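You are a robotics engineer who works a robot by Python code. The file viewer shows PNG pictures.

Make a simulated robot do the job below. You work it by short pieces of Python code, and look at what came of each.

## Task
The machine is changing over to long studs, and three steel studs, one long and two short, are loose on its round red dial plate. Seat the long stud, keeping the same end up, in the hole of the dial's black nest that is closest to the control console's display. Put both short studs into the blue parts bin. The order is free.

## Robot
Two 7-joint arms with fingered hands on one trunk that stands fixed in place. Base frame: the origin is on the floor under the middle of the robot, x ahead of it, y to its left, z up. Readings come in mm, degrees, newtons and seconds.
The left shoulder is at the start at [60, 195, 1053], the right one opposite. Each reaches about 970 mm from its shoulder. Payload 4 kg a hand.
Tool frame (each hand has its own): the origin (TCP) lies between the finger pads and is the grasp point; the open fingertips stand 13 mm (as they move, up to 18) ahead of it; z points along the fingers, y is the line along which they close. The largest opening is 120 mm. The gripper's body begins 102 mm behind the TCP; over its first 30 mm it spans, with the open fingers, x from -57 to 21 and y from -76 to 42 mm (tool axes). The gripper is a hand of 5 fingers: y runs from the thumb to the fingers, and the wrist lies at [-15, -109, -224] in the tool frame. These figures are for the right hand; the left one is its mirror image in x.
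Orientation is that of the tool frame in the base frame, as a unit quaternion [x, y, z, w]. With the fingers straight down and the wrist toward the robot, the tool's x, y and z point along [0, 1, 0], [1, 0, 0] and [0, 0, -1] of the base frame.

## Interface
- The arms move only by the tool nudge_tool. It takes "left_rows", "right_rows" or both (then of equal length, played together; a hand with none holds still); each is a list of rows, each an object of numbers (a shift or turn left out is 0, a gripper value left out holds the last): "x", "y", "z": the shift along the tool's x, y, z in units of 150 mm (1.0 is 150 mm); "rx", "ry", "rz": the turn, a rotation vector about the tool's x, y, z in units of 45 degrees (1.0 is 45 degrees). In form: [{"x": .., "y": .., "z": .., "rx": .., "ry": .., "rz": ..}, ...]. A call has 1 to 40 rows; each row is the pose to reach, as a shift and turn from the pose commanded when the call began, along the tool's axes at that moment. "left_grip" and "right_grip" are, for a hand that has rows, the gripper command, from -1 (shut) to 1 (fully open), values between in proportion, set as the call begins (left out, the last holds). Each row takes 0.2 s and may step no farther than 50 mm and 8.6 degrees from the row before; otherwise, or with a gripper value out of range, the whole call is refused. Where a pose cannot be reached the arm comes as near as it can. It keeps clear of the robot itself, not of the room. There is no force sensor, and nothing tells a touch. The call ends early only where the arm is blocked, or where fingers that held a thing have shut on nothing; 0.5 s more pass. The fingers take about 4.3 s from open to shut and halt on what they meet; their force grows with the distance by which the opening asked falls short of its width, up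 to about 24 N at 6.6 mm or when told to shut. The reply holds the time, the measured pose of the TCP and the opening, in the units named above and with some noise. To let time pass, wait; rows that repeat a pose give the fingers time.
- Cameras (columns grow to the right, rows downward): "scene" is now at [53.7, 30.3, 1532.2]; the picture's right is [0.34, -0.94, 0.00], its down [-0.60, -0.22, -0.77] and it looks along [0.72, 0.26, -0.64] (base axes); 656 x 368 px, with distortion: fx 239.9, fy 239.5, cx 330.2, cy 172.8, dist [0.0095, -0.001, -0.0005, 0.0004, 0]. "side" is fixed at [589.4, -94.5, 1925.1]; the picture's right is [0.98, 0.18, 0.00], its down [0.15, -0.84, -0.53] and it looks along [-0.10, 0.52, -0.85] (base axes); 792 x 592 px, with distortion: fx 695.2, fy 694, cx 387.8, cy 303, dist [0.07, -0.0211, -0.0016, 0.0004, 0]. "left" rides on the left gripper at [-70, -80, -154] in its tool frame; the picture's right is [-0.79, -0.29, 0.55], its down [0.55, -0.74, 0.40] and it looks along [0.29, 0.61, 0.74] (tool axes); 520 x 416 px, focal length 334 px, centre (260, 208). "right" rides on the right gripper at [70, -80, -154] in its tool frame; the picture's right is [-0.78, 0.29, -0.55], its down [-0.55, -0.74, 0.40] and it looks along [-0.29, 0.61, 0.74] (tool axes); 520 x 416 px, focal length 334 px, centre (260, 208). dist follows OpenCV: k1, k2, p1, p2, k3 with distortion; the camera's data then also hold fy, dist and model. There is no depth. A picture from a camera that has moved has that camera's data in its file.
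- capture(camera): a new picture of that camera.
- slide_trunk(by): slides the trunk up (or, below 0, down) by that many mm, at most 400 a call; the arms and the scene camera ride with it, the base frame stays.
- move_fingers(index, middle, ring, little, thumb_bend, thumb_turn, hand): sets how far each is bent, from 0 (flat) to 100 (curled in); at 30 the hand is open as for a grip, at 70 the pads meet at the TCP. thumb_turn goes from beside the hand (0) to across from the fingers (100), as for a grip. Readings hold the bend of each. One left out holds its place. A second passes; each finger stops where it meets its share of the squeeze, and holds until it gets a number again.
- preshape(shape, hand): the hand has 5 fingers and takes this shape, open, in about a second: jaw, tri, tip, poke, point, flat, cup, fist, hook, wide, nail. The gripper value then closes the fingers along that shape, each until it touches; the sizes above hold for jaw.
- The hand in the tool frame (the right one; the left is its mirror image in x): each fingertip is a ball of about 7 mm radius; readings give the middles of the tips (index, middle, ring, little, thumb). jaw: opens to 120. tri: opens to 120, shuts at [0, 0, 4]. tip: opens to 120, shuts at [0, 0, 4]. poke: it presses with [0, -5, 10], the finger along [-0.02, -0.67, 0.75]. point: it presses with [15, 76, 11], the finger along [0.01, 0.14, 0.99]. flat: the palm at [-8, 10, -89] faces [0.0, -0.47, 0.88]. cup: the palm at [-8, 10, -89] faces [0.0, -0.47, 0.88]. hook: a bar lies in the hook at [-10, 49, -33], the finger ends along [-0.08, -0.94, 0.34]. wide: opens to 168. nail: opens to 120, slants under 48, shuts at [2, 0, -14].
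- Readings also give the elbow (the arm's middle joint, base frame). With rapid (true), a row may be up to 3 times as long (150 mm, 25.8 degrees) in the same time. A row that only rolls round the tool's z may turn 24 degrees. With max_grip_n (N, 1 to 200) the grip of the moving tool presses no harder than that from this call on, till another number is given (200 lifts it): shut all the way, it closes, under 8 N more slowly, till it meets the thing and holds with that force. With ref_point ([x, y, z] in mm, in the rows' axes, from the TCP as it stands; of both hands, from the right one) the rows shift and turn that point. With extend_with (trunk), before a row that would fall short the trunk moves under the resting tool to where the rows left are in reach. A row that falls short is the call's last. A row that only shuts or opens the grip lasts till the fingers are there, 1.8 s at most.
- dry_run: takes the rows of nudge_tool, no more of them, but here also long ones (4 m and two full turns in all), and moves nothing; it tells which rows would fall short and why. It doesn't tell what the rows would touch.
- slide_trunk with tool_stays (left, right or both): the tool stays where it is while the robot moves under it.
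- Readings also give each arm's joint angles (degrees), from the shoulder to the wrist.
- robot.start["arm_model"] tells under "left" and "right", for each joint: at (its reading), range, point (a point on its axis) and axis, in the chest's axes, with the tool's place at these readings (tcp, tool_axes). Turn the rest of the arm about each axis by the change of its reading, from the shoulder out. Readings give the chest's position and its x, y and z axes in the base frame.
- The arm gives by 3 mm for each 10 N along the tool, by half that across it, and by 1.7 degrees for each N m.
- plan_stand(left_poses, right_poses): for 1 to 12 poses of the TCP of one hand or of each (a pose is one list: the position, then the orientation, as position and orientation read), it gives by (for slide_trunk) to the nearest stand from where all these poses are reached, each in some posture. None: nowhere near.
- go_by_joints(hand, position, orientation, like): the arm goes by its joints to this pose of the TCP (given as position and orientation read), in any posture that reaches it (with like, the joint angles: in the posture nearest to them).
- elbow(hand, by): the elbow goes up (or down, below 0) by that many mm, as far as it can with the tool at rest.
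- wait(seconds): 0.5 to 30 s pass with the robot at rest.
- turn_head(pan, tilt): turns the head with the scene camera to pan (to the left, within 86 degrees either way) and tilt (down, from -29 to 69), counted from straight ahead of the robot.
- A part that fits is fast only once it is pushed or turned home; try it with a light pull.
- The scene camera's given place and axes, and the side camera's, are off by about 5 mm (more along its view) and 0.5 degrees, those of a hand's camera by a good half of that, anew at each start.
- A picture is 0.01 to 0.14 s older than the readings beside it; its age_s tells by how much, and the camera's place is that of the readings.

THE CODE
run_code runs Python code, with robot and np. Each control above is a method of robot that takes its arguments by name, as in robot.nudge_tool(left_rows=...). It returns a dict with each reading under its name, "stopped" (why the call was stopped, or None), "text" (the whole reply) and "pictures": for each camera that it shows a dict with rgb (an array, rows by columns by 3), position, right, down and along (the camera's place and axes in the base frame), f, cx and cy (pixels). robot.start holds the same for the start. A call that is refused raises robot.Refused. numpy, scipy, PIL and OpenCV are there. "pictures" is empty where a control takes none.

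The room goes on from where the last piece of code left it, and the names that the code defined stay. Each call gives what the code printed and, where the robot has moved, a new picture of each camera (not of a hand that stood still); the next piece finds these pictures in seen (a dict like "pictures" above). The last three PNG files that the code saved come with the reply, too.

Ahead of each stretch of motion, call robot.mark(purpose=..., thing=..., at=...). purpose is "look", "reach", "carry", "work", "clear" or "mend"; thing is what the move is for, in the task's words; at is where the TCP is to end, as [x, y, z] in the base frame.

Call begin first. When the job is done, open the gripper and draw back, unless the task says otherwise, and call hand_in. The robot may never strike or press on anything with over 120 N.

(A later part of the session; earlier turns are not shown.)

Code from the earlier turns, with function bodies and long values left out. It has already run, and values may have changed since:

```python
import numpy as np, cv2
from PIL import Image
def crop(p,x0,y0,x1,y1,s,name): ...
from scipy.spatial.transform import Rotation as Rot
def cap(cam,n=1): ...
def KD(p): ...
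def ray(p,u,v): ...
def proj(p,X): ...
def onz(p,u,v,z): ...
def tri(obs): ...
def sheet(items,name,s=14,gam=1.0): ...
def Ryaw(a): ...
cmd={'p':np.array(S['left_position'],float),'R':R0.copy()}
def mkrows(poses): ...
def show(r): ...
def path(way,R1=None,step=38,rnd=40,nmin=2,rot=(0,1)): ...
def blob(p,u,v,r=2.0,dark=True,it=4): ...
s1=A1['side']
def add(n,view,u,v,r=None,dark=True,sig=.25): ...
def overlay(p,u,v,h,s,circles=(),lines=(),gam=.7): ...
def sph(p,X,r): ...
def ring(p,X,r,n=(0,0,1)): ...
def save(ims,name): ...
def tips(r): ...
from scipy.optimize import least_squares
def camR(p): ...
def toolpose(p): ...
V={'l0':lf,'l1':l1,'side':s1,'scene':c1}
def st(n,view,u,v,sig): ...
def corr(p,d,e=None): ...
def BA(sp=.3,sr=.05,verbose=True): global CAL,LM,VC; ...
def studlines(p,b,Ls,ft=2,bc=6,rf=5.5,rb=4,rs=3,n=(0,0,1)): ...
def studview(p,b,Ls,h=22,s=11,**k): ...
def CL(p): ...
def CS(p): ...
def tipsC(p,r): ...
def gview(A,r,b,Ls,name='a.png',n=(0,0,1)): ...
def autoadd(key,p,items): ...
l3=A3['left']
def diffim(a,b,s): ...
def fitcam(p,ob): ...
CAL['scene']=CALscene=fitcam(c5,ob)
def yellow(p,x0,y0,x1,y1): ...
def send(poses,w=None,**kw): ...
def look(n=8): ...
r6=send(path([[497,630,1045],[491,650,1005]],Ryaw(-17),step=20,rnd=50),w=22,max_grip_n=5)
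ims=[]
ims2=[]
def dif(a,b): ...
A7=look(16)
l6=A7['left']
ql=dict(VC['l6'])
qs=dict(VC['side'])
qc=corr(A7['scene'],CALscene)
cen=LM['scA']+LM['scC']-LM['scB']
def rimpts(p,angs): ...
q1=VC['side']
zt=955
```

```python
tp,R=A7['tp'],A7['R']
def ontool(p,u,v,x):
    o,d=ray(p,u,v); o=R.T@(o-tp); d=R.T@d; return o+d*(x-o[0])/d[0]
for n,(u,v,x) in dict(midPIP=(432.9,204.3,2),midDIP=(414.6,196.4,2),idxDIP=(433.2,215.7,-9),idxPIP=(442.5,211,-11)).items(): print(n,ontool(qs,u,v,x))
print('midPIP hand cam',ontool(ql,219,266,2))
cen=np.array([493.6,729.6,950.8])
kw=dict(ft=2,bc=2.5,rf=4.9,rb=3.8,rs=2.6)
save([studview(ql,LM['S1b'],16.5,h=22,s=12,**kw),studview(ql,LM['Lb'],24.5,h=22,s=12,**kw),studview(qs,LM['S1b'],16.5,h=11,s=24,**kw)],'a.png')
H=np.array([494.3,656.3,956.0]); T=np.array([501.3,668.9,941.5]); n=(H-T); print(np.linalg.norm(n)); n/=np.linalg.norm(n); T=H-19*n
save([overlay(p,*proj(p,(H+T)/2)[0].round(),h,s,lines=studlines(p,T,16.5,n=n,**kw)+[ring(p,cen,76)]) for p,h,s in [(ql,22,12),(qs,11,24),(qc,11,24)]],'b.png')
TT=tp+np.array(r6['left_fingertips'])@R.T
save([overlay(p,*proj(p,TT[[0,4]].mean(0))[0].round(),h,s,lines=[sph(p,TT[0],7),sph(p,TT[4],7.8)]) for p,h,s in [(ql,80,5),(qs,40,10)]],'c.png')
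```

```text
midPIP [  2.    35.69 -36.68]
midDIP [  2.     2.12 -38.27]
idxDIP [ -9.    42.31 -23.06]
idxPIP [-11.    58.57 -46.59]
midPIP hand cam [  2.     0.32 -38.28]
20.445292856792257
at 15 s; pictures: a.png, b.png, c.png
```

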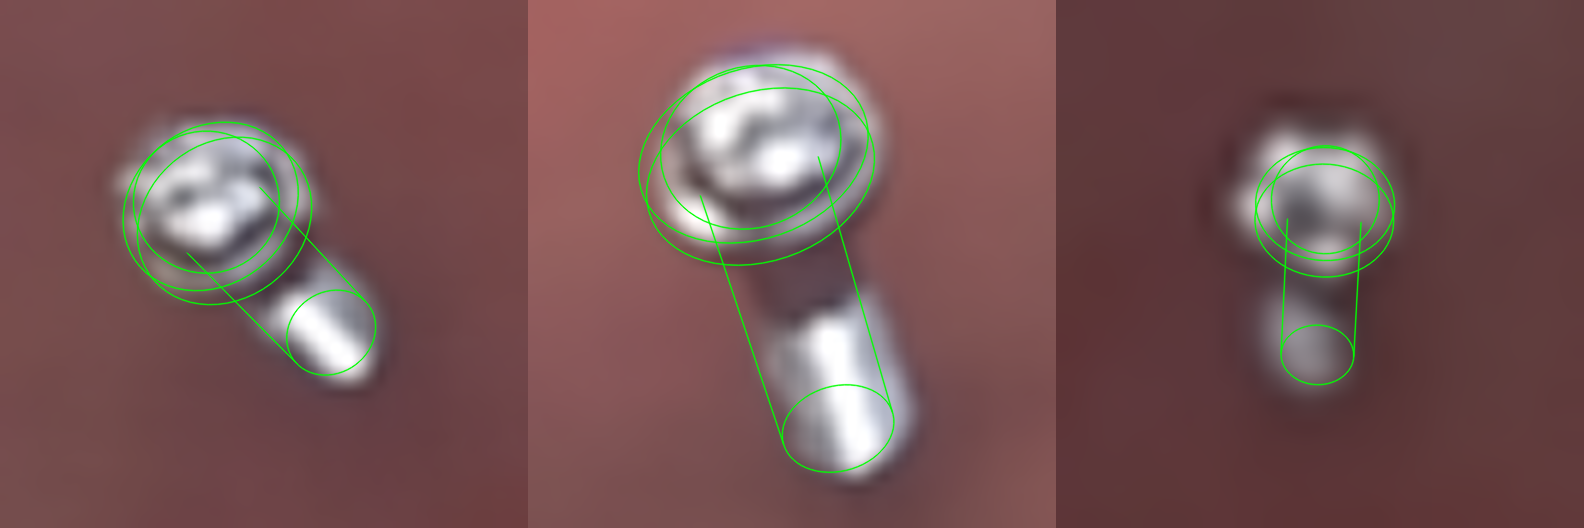

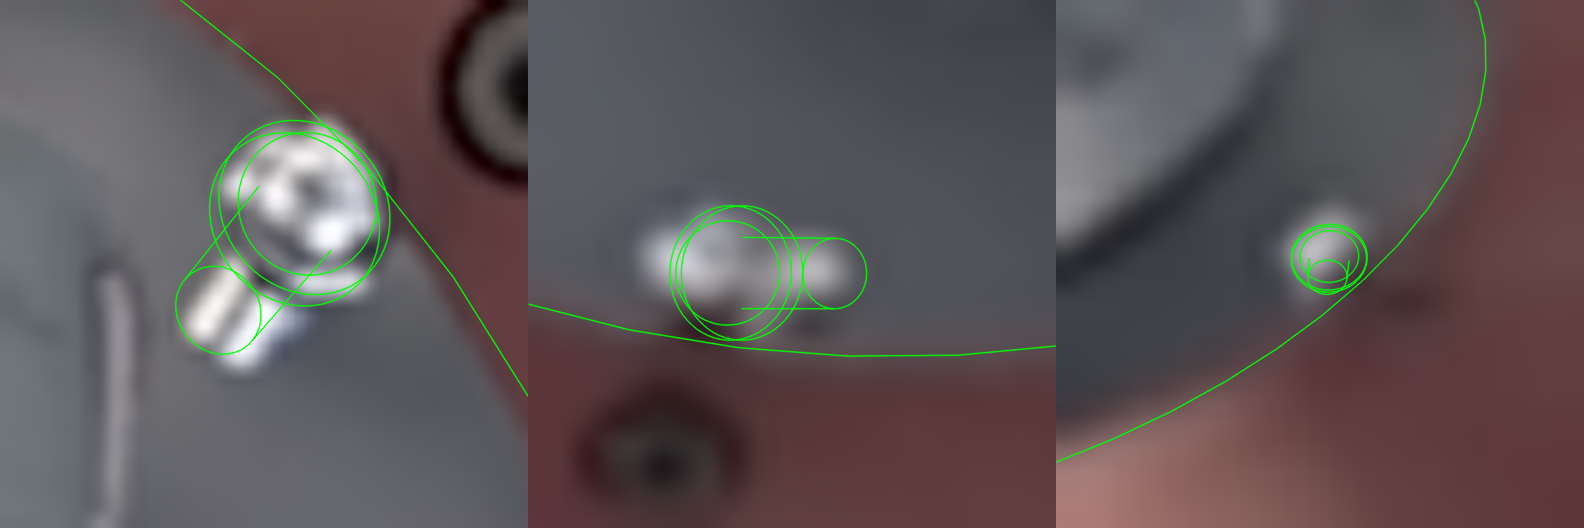

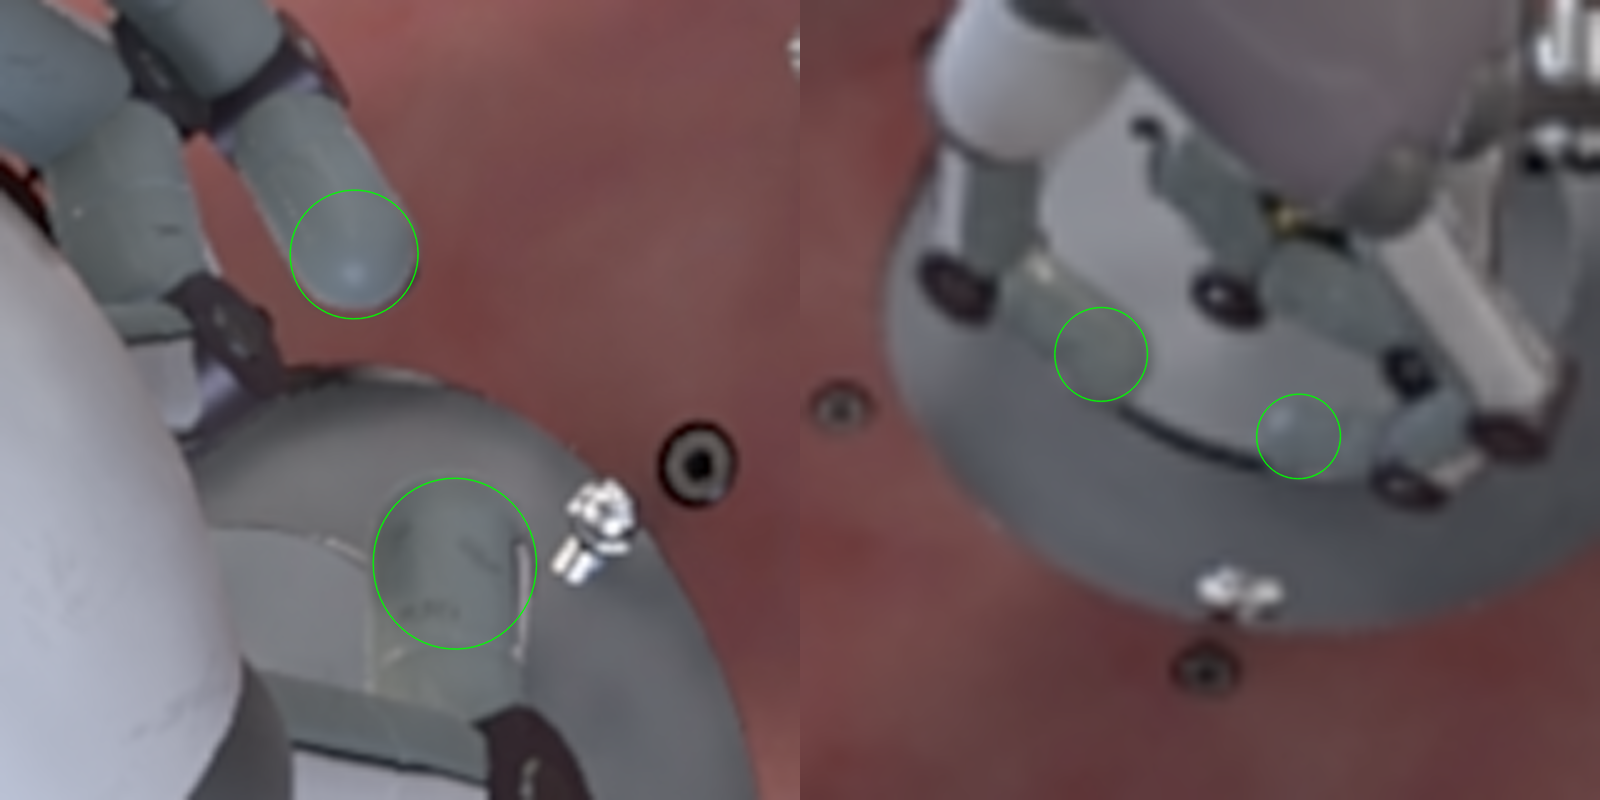

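```python
def rect(p,b,n=(0,0,1),s=22,zr=(-5,38),xr=9,mode=0):
    n=np.array(n,float); b=np.array(b,float); d=b+n*20-p['position']; d/=np.linalg.norm(d); e=np.cross(d,n); e/=np.linalg.norm(e); w=np.cross(e,d); c=w@n
    xs=np.arange(-xr,xr,1/s); zs=np.arange(zr[1]*c+4,zr[0],-1/s); X,Z=np.meshgrid(xs,zs)
    uv=proj(p,b+X.reshape(-1,1)*e+Z.reshape(-1,1)*w).reshape(*X.shape,2).astype(np.float32)-.5
    a=cv2.remap(p['rgbf'].astype(np.float32),uv[...,0],uv[...,1],cv2.INTER_CUBIC)
    if mode==1:
        bg=np.median(np.r_[a[:,:20].reshape(-1,3),a[:,-20:].reshape(-1,3)],axis=0); a=128+(a-bg)*3.5
    a=np.clip(a,0,255).astype(np.uint8).copy()
    for z in range(0,36,2):
        y=int((zs[0]-z*c)*s); cv2.line(a,(0,y),(14,y),(0,255,0),1); cv2.putText(a,str(z),(16,y+4),0,.4,(0,255,0))
    for x in range(-6,7): cv2.line(a,(int((x+xr)*s),0),(int((x+xr)*s),18 if x%5==0 else 8),(0,255,0),1)
    cv2.putText(a,'el %.0f'%np.degrees(np.arccos(c)),(int(2*xr*s)-60,40),0,.5,(255,255,0))
    return a
def pad(ims):
    H=max(i.shape[0] for i in ims); return [np.pad(i,((0,H-i.shape[0]),(0,0),(0,0))) for i in ims]
vs=[(VC['l2'],'Lb'),(CL(l3),'Lb'),(ql,'Lb'),(VC['l2'],'S1b')]
save(pad([rect(p,LM[k]) for p,k in vs]),'a.png'); save(pad([rect(p,LM[k],mode=1) for p,k in vs]),'b.png')
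```

```text
at 15 s; pictures: a.png, b.png
```

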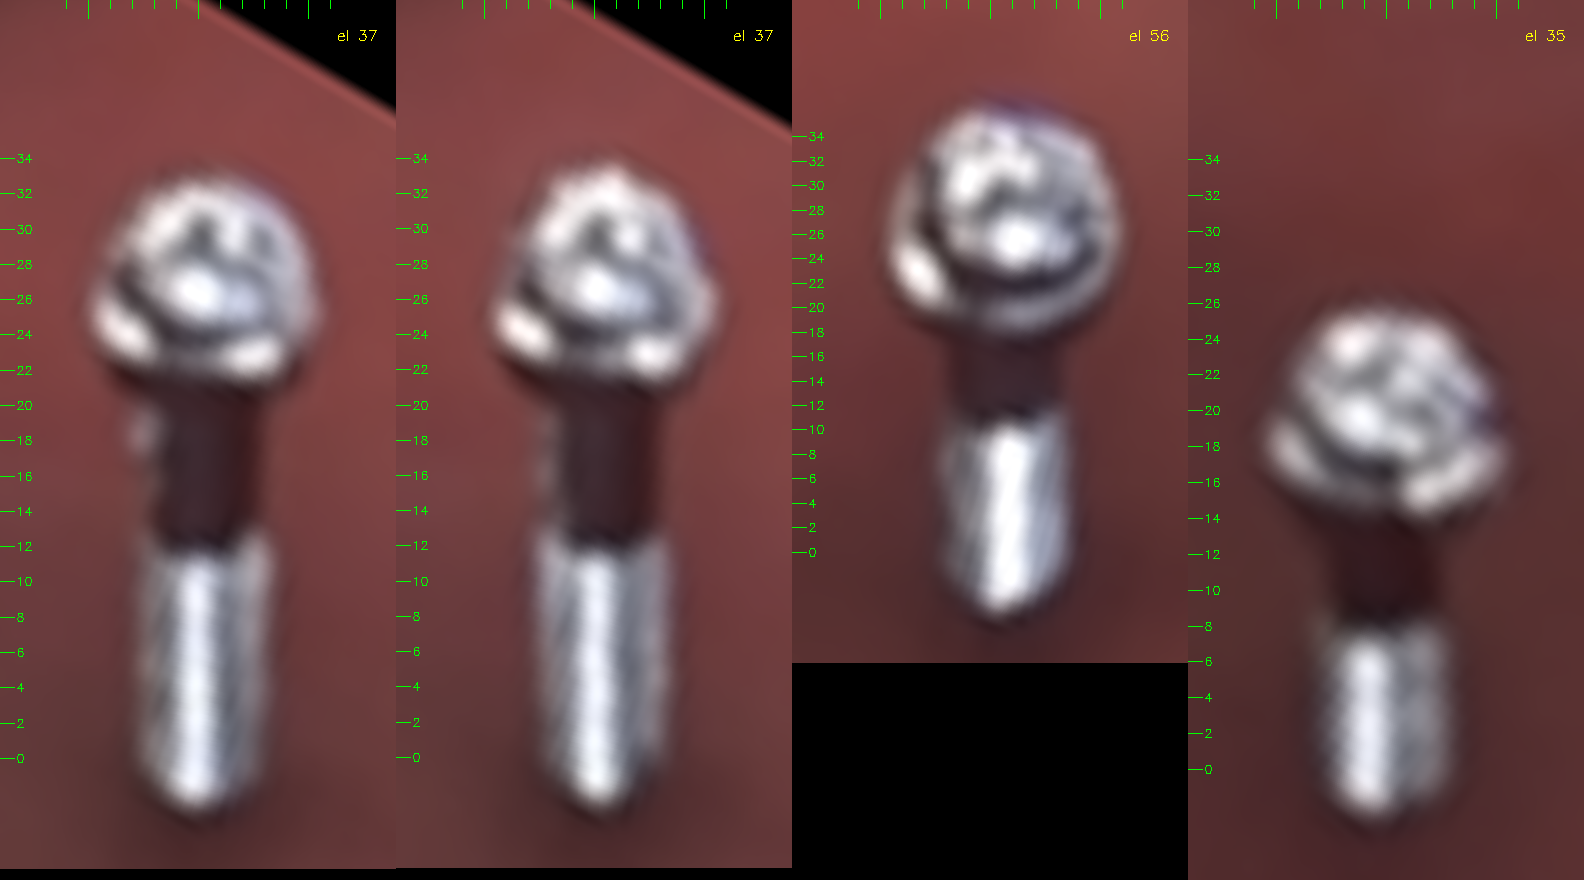

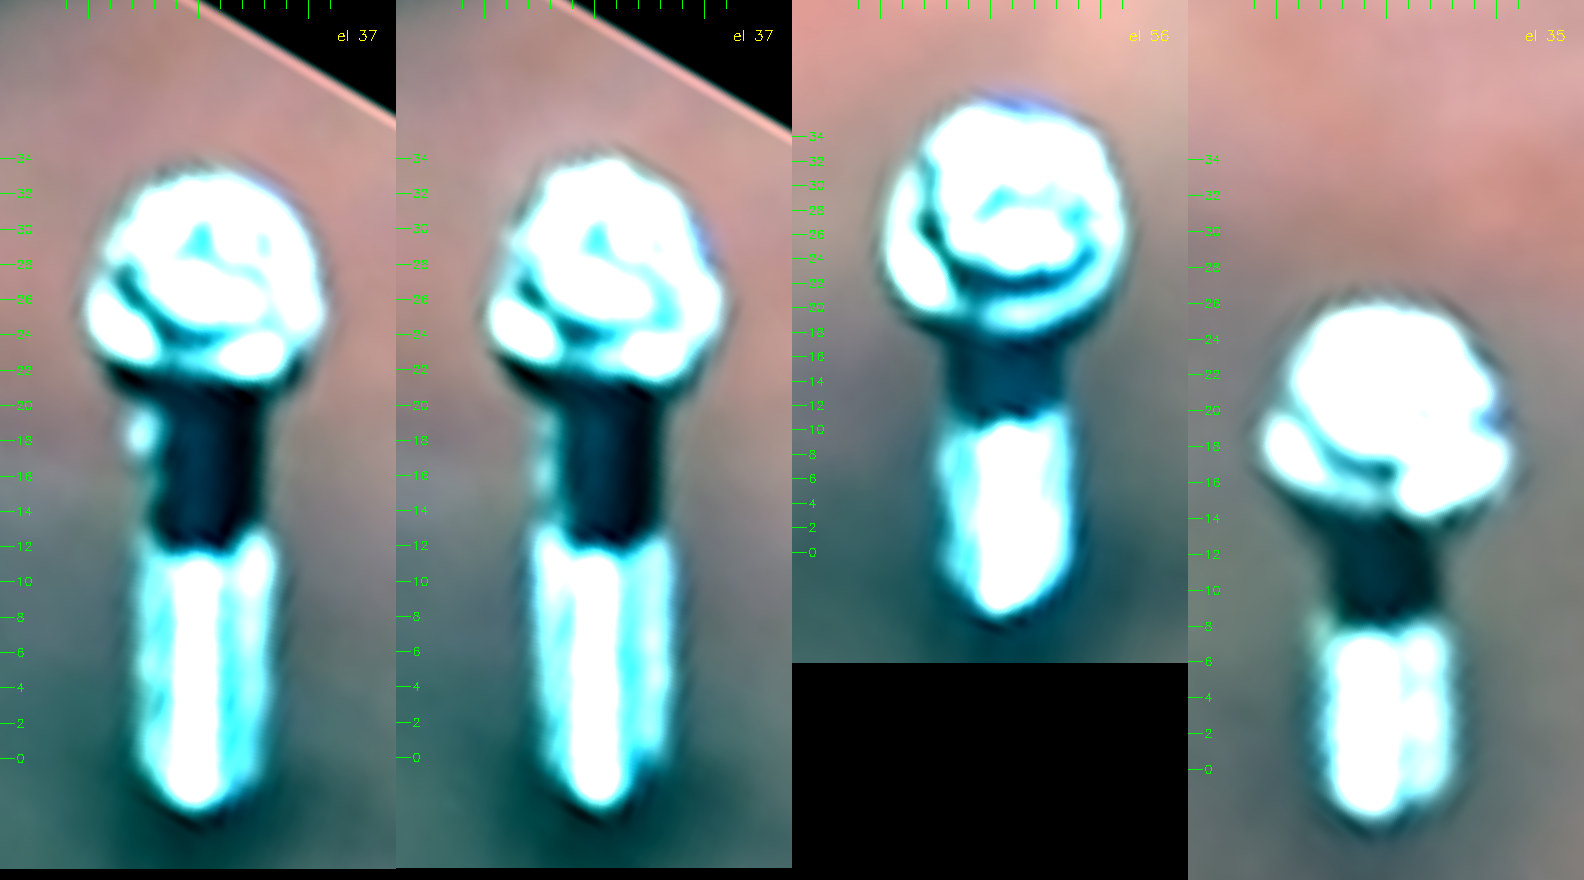

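```python
def loc(p,items,sp=.5,sr=.06,verbose=True):
    q=CL(p); ob=[]
    for n,r,dark in items:
        ob.append((LM[n],np.array(blob(p,*proj(q,LM[n])[0],r,dark,it=8))))
    f=lambda e: np.r_[np.ravel([proj(corr(p,CAL['left'],e),X)[0]-uv for X,uv in ob])/.3,e/([sp]*3+[sr]*3)]
    s=least_squares(f,np.zeros(6)); e=s.x; tp,R=toolpose(p); E=Rot.from_rotvec(e[3:],degrees=True).as_matrix()
    tp=p['position']+e[:3]+E@(tp-p['position'])
    if verbose: print('loc',e,'res',s.fun[:-6]*.3,'tcp',tp)
    return corr(p,CAL['left'],e),tp,E@R
IT=[('scB',4,True),('p6a',3,False),('n6',7,False)]
_,tp6,_=loc(l6,IT)
M=np.array([494.15,656.15,956.6]); Rg=Ryaw(-25)@Rot.from_euler('x',-8,degrees=True).as_matrix()
tg=M-Rg@np.array([-1.3,0,-13.8]); print(tg)
cmd['p']=tp6.copy()
r8=send(path([tg+[0,0,28],tg+[0,0,5]],Rg,step=13,rot=(0,.7)),w=18); show(r8)
A8=look(); q8,tp8,R8=loc(A8['left'],IT)
nS=np.array([-.35,-.6,.72]); nS/=np.linalg.norm(nS); F=np.array([494.7,657.1,955.2]); TS=F-17.75*nS
def studlines(p,b,Ls,n=(0,0,1),**k):
    n=np.array(n,float); n/=np.linalg.norm(n); b=np.array(b,float); rs=2.7
    d=b-p['position']; s=np.cross(d,n); s/=np.linalg.norm(s)
    return [ring(p,b,rs,n),ring(p,b+n*(Ls+1.5),5,n),ring(p,b+n*(Ls+5),4,n)]+[proj(p,[b+k*s*rs,b+k*s*rs+n*Ls]) for k in(-1,1)]
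def gview(A,q,tp,R,r,b,Ls,n=(0,0,1),name='a.png',extra=None):
    T=tp+np.array(r['left_fingertips'])@R.T; ims=[];raw=[]; print('tips',T[0],T[4],'mid',(T[0]*7.8+T[4]*7)/14.8*0+(T[0]+T[4])/2+.4*R[:,1])
    for p,h,s in [(q,45,8),(CS(A['side']),20,18)]:
        u,v=proj(p,(T[0]+T[4])/2-[0,0,6])[0].round()
        ims.append(overlay(p,u,v,h,s,lines=[sph(p,T[0],7),sph(p,T[4],7.8),proj(p,T[[0,4]])]+studlines(p,b,Ls,n=n)+(extra(p) if extra else []))); raw.append(overlay(p,u,v,h,s))
    save(ims,name); save(raw,'raw_'+name)
gview(A8,q8,tp8,R8,r8,TS,17,nS)
```

```text
loc [ 0.06  0.36  0.22  0.02 -0.01  0.01] res [-0.07  0.11  0.04  0.05 -0.06 -0.13] tcp [ 488.98  650.29 1004.  ]
[496.44 656.52 942.93]
stopped None
time 16.8
left_position [495.9, 657.5, 945.3]
left_orientation [0.842, 0.535, 0.035, 0.06]
left_grip_width 18.2
left_bend [71.0, 93.0, 95.0, 96.0, 53.0, 100.0]
left_fingertips [[-0.7, 16.4, -12.9], [7.6, -7.4, -56.4], [23.6, -9.5, -66.4], [36.8, -10.6, -73.4], [-0.6, -17.2, -15.6]]
left_joint angles [40.4, 31.5, -17.9, 60.0, 45.0, 70.8, -94.6]
left_elbow [217.0, 430.2, 1267.1]
chest position [1.6, 1.0, 1052.9]
cmd [496.44 656.52 947.93] is [496.47 657.44 947.  ] rot err [-0.08  0.18 -0.08]
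loc [-0.04 -0.38  0.16 -0.03 -0.01 -0.  ] res [ 0.04 -0.03 -0.38 -0.22  0.34  0.15] tcp [496.47 656.98 947.18]
tips [509.3  650.25 962.22] [478.86 664.6  960.27] mid [494.44 657.26 961.3 ]
at 17 s; pictures: scene, left, side, a.png, raw_a.png
```

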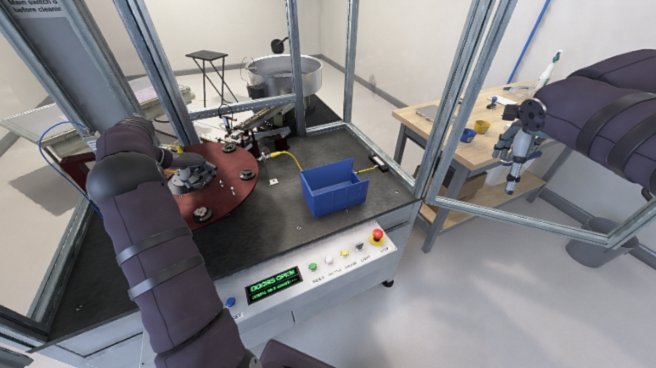

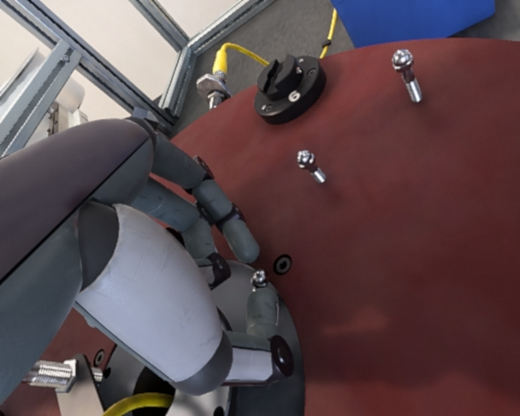

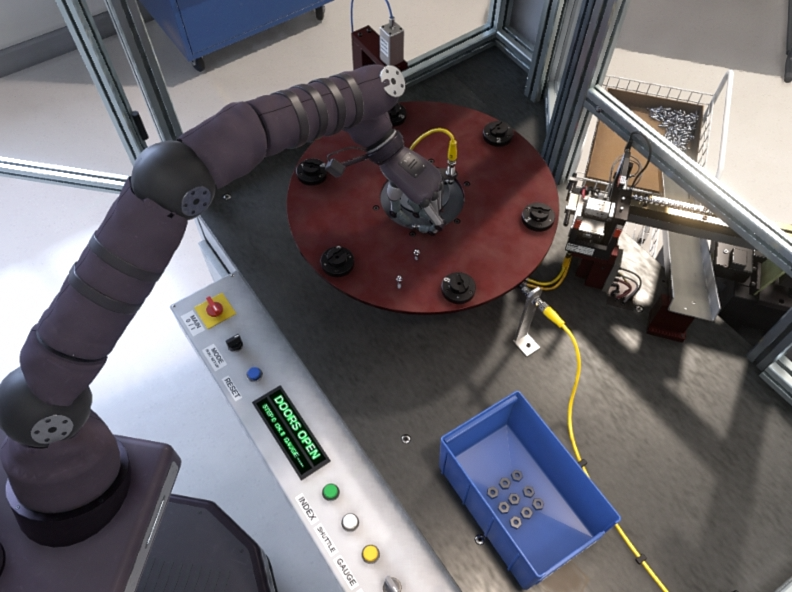

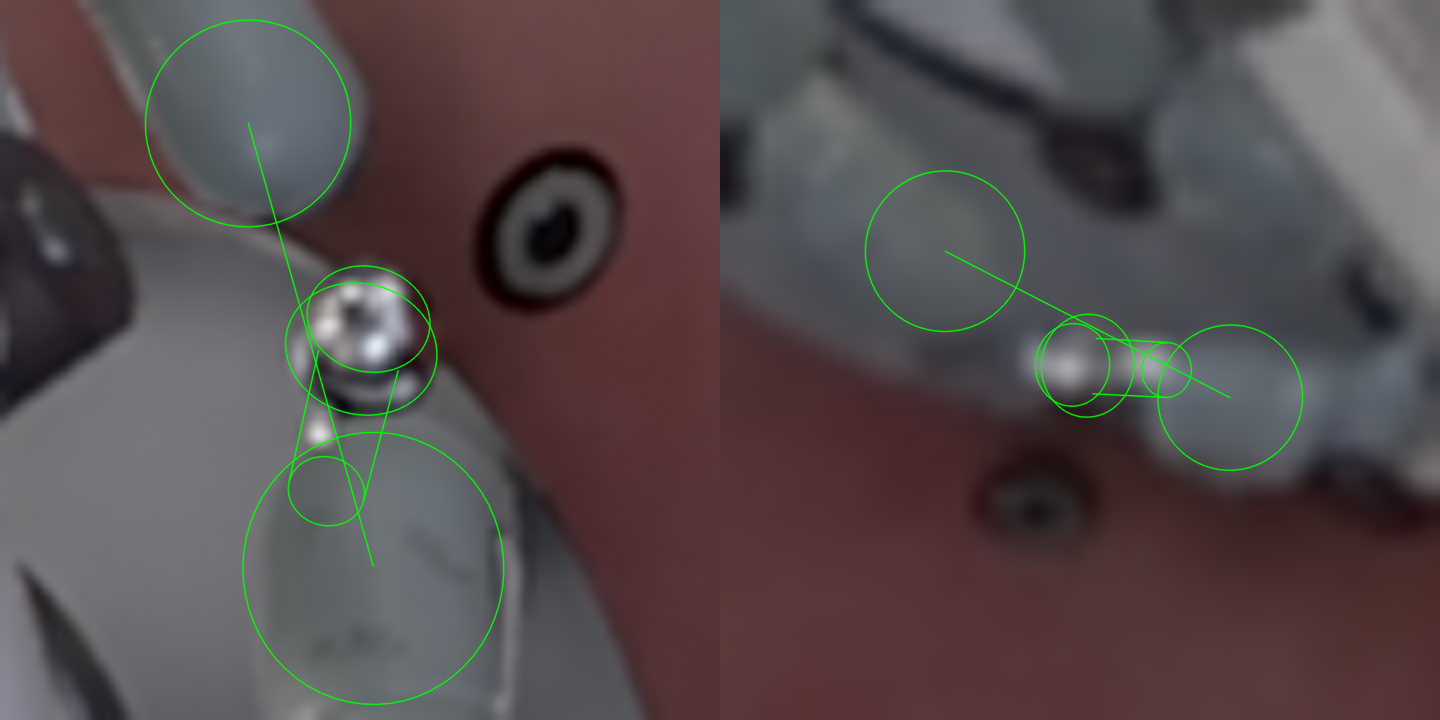

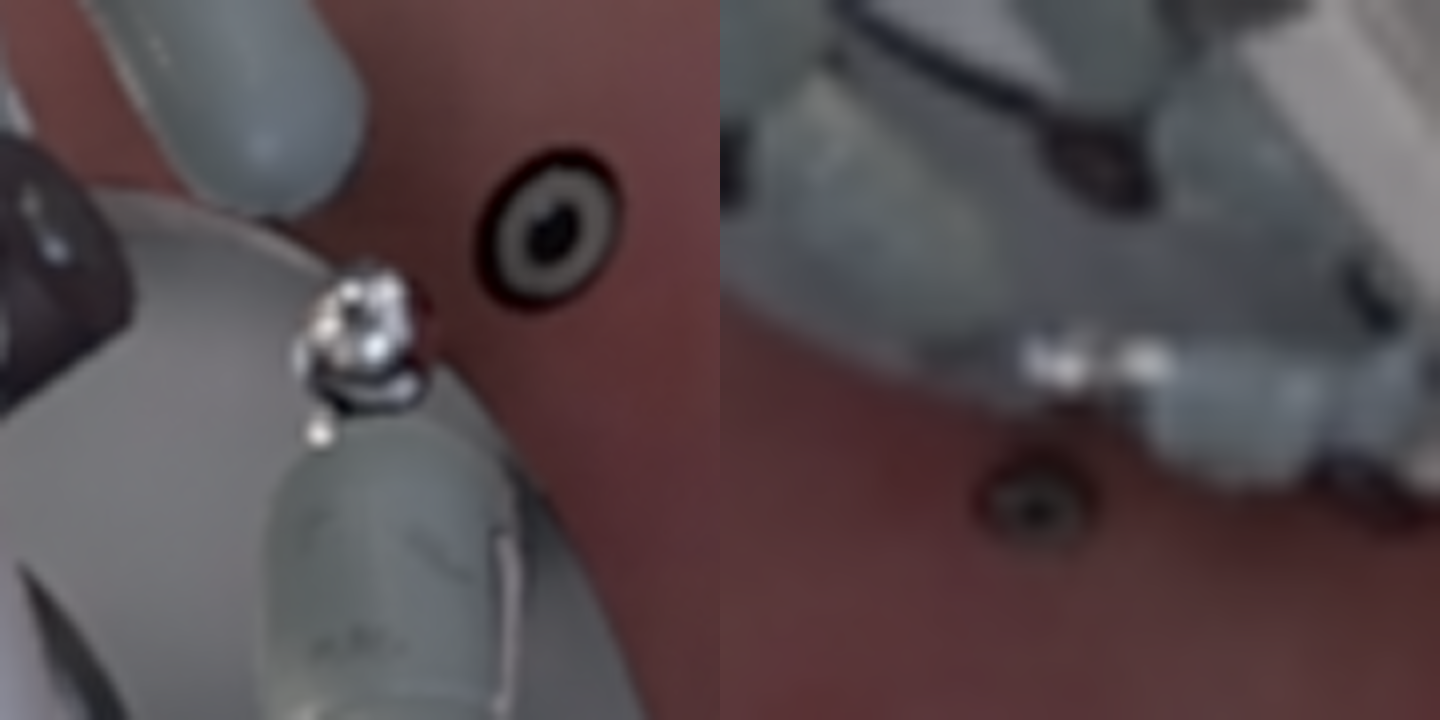

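```python
p=cmd['p']+[0.1,0.0,-4.5]
r9=send(path([p],step=3),w=14.6); show(r9)
A9=look(); q9,tp9,R9=loc(A9['left'],IT)
gview(A9,q9,tp9,R9,r9,TS,17,nS,extra=lambda p:[sph(p,F+1.7*nS,.3)])
```

```text
stopped None
time 17.9
left_position [495.5, 657.7, 944.1]
left_orientation [0.842, 0.535, 0.035, 0.06]
left_grip_width 15.6
left_bend [72.0, 93.0, 95.0, 96.0, 54.0, 100.0]
left_fingertips [[-1.7, 15.0, -12.7], [7.6, -7.4, -56.4], [23.6, -9.5, -66.4], [36.8, -10.6, -73.4], [-0.9, -14.0, -14.9]]
left_joint angles [40.5, 31.8, -17.8, 60.0, 45.1, 70.5, -94.8]
left_elbow [218.8, 432.5, 1264.6]
chest position [1.4, 0.7, 1052.9]
cmd [496.54 656.52 943.43] is [497.49 657.1  944.51] rot err [-0.04  0.13 -0.11]
loc [-0.26 -0.35 -0.4  -0.    0.03 -0.03] res [-0.06 -0.07 -0.18 -0.17  0.39  0.25] tcp [497.17 656.68 944.05]
tips [508.34 649.6  958.69] [482.39 662.64 956.9 ] mid [495.72 655.95 957.85]
at 18 s; pictures: scene, left, side, a.png, raw_a.png
```

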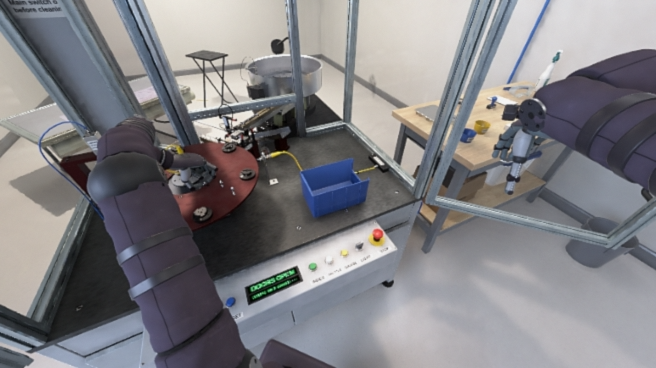

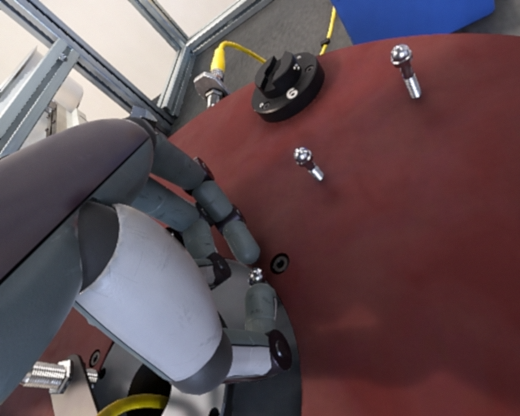

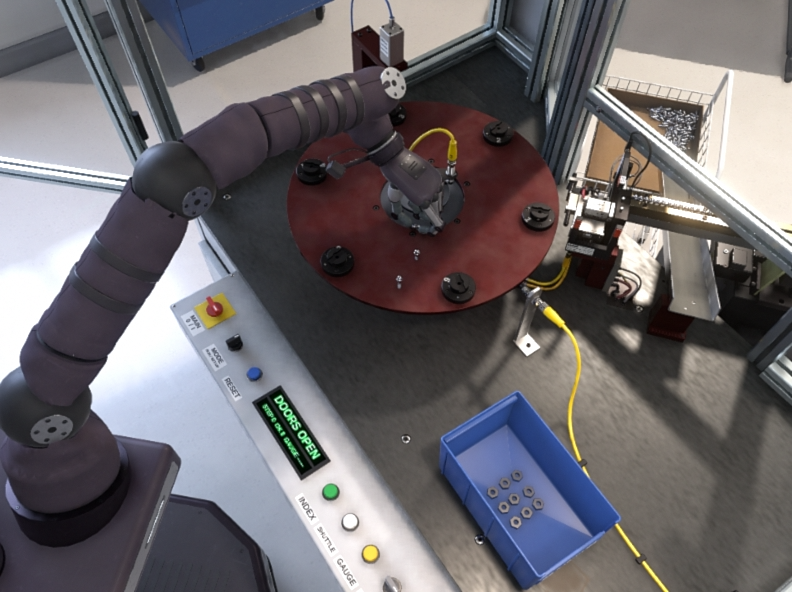

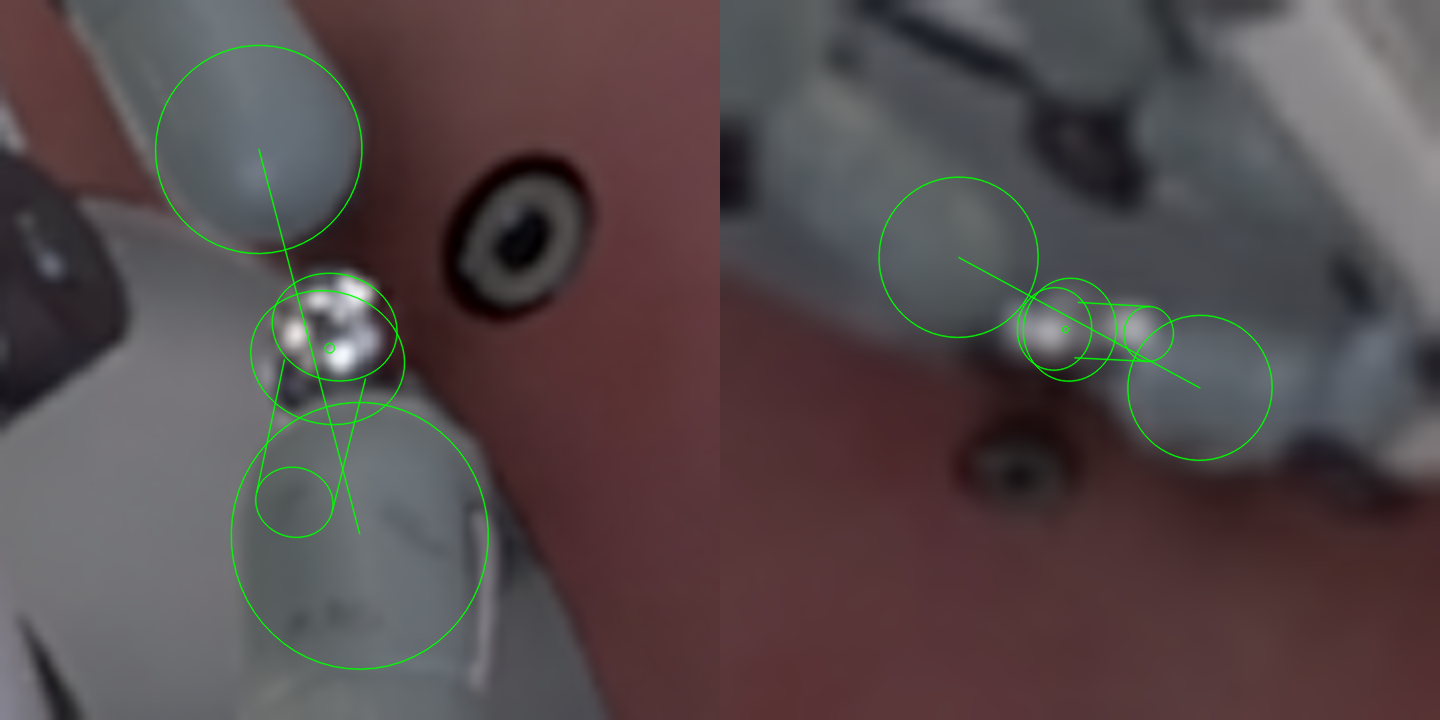

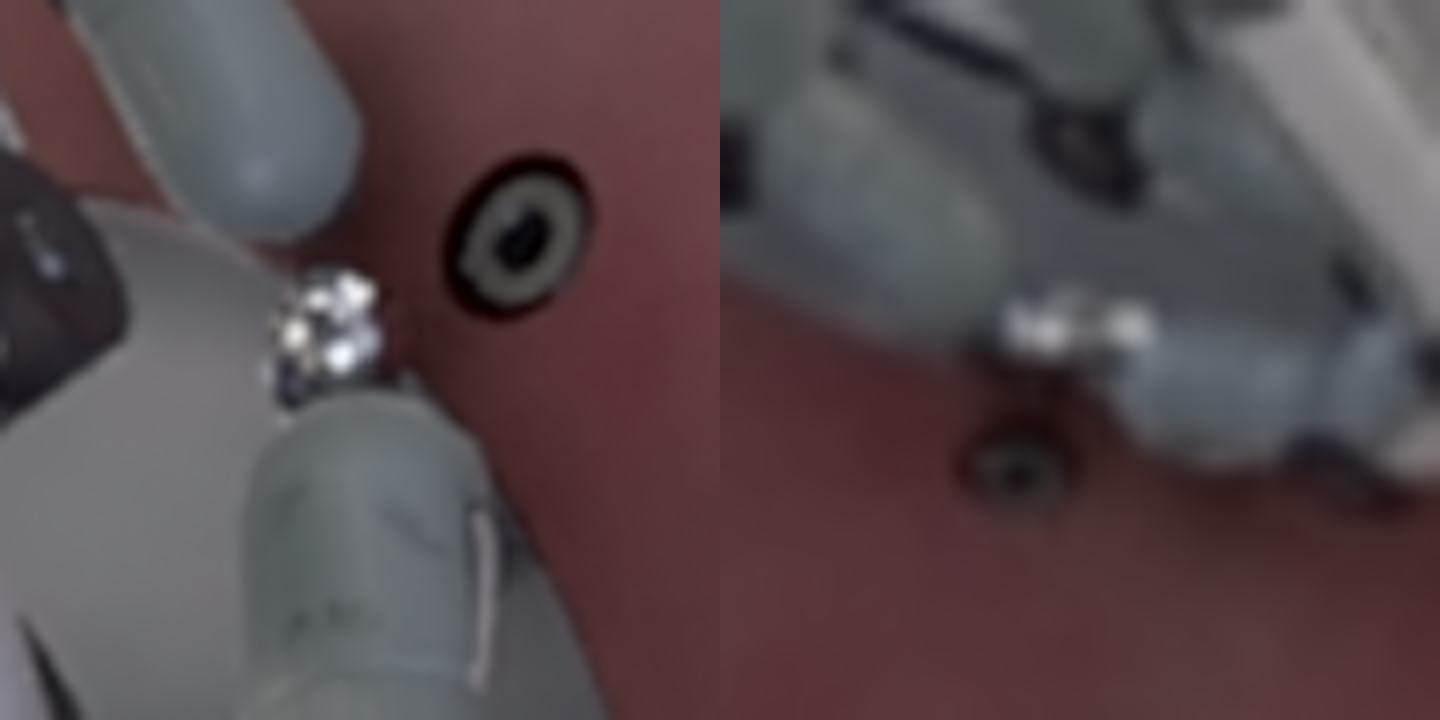

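```python
p=cmd['p']+[-0.7,0.3,-1.1]
r10=send([(p,cmd['R'])]*3,w=6.2,max_grip_n=3); show(r10)
A10=look(); q10,tp10,R10=loc(A10['left'],IT)
gview(A10,q10,tp10,R10,r10,TS,17,nS,extra=lambda p:[sph(p,F+1.7*nS,.3)])
```

```text
stopped None
time 19.2
left_position [495.8, 659.4, 943.9]
left_orientation [0.842, 0.535, 0.035, 0.06]
left_grip_width 11.1
left_bend [73.0, 97.0, 98.0, 99.0, 54.0, 100.0]
left_fingertips [[-1.8, 11.1, -13.5], [7.6, -7.1, -62.7], [24.0, -9.0, -71.8], [36.8, -8.7, -79.4], [-0.8, -12.2, -16.0]]
left_joint angles [40.7, 31.8, -17.8, 60.0, 45.1, 70.6, -94.9]
left_elbow [218.8, 432.5, 1264.6]
chest position [1.3, 0.8, 1052.9]
cmd [495.84 656.82 942.33] is [495.46 659.5  942.9 ] rot err [-0.01  0.14 -0.08]
loc [ 0.33 -1.57  0.25 -0.06 -0.02 -0.05] res [ 0.05 -0.3  -0.43 -0.25  0.49  0.26] tcp [495.86 657.69 943.18]
tips [503.38 652.21 958.08] [482.6  663.06 957.34] mid [493.34 657.46 957.77]
at 19 s; pictures: scene, left, side, a.png, raw_a.png
```

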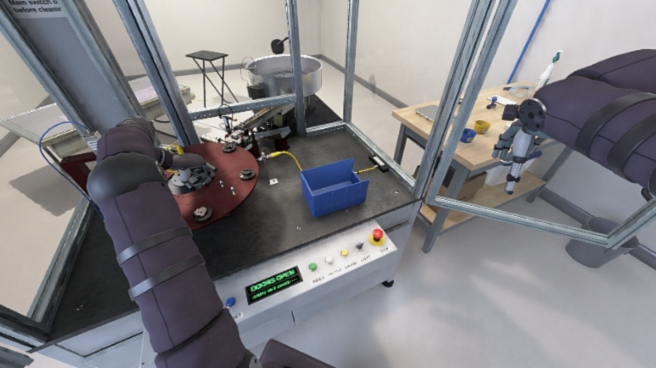

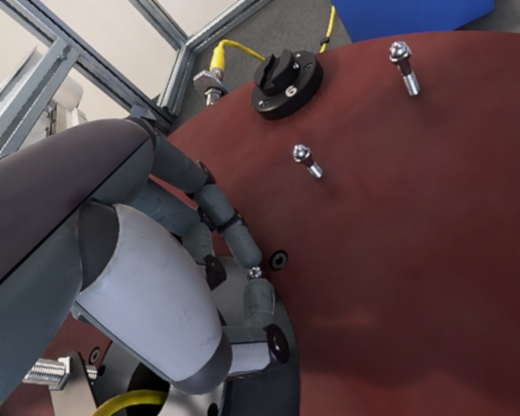

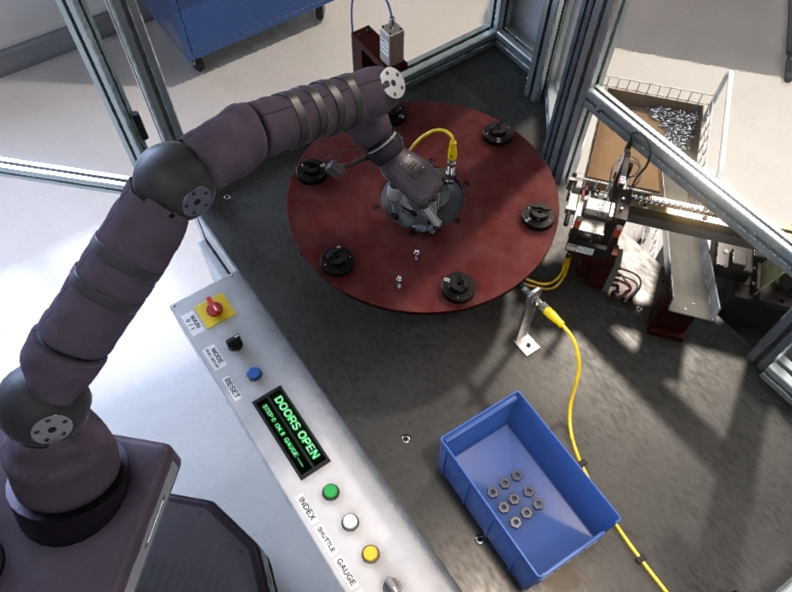

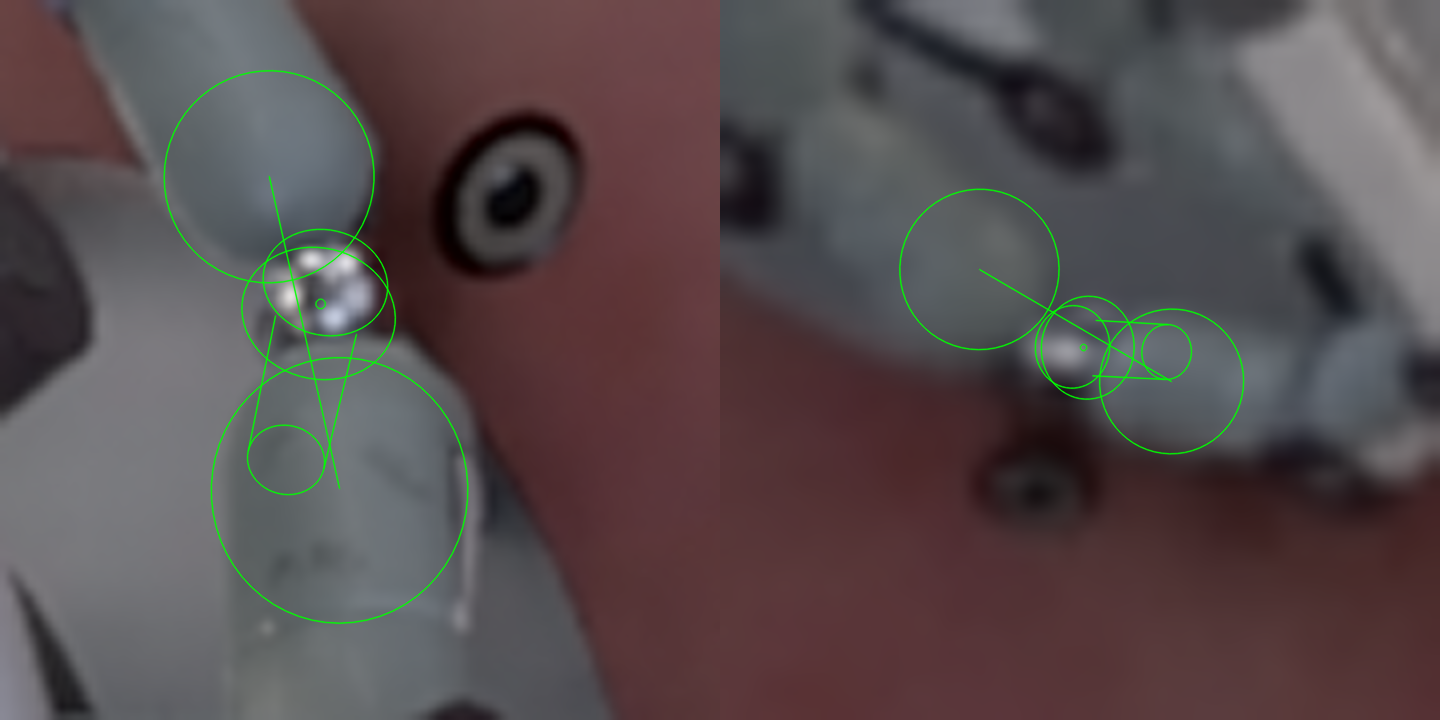

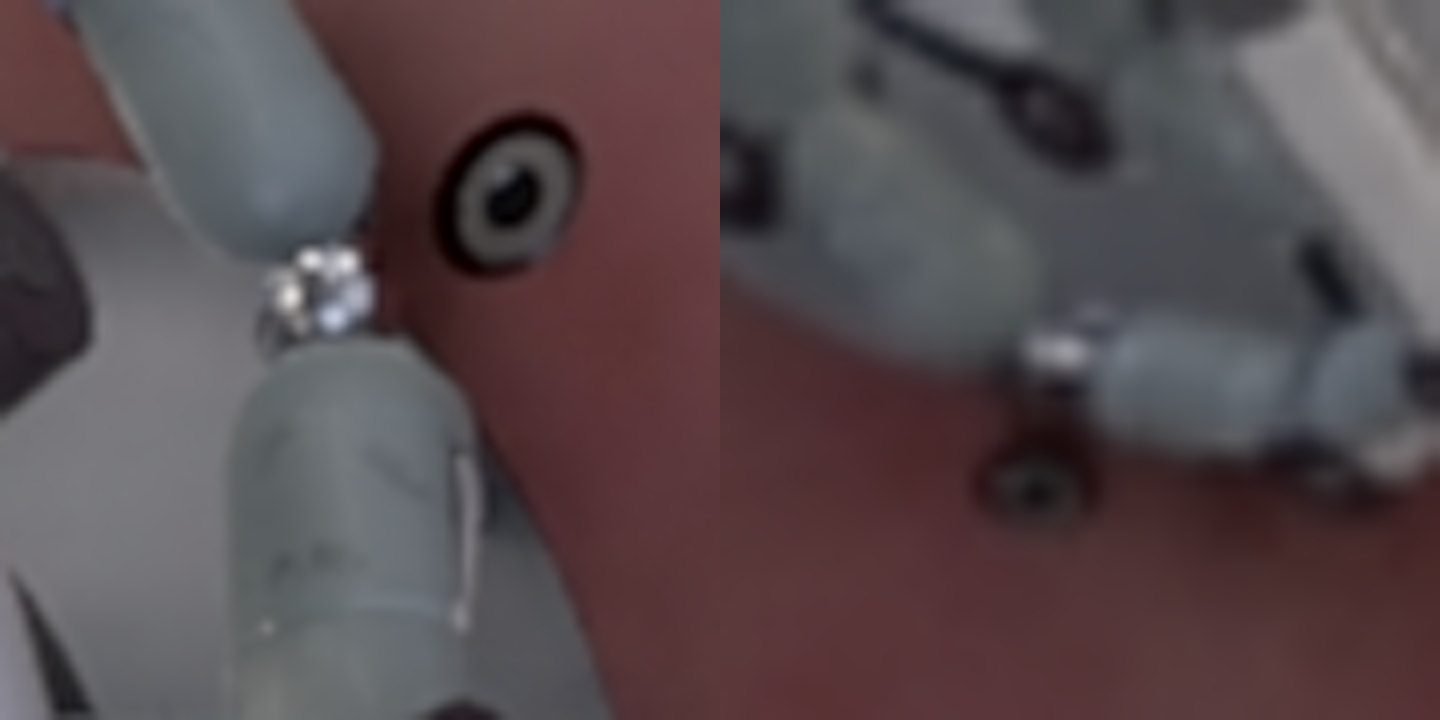

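```python
p0=cmd['p'].copy()
ps=[(p0+d,cmd['R']) for d in [np.array([0,0,1.5]),np.array([0,0,4.]),[0,0,5]+nS*4,[0,0,5]+nS*11,[0,0,5]+nS*20,[0,0,5]+nS*30,[-2,-2,3]+nS*38]]
r11=send(ps); show(r11)
A11=look(); q11,tp11,R11=loc(A11['left'],IT[1:])
gview(A11,q11,tp11,R11,r11,TS+tp11-tp10,17,nS)
```

```text
stopped None
time 21.1
left_position [480.9, 632.7, 971.7]
left_orientation [0.842, 0.535, 0.035, 0.06]
left_grip_width 7.3
left_bend [73.0, 93.0, 95.0, 96.0, 55.0, 100.0]
left_fingertips [[-2.3, 10.8, -12.4], [8.0, -7.8, -57.2], [24.1, -9.4, -65.6], [37.7, -11.4, -73.9], [-2.0, -10.8, -14.5]]
left_joint angles [37.5, 24.8, -18.6, 67.9, 43.4, 69.0, -94.4]
left_elbow [195.6, 410.6, 1299.6]
chest position [1.5, 0.7, 1052.9]
cmd [480.55 632.03 972.68] is [482.22 632.48 972.23] rot err [-0.05  0.12 -0.09]
loc [-0.17 -0.11 -0.1  -0.01  0.01 -0.  ] res [-0.26 -0.18  0.3   0.17] tcp [482.03 632.34 972.11]
tips [489.21 626.47 985.88] [469.7  635.93 984.99] mid [479.81 631.03 985.49]
at 21 s; pictures: scene, left, side, a.png, raw_a.png
```

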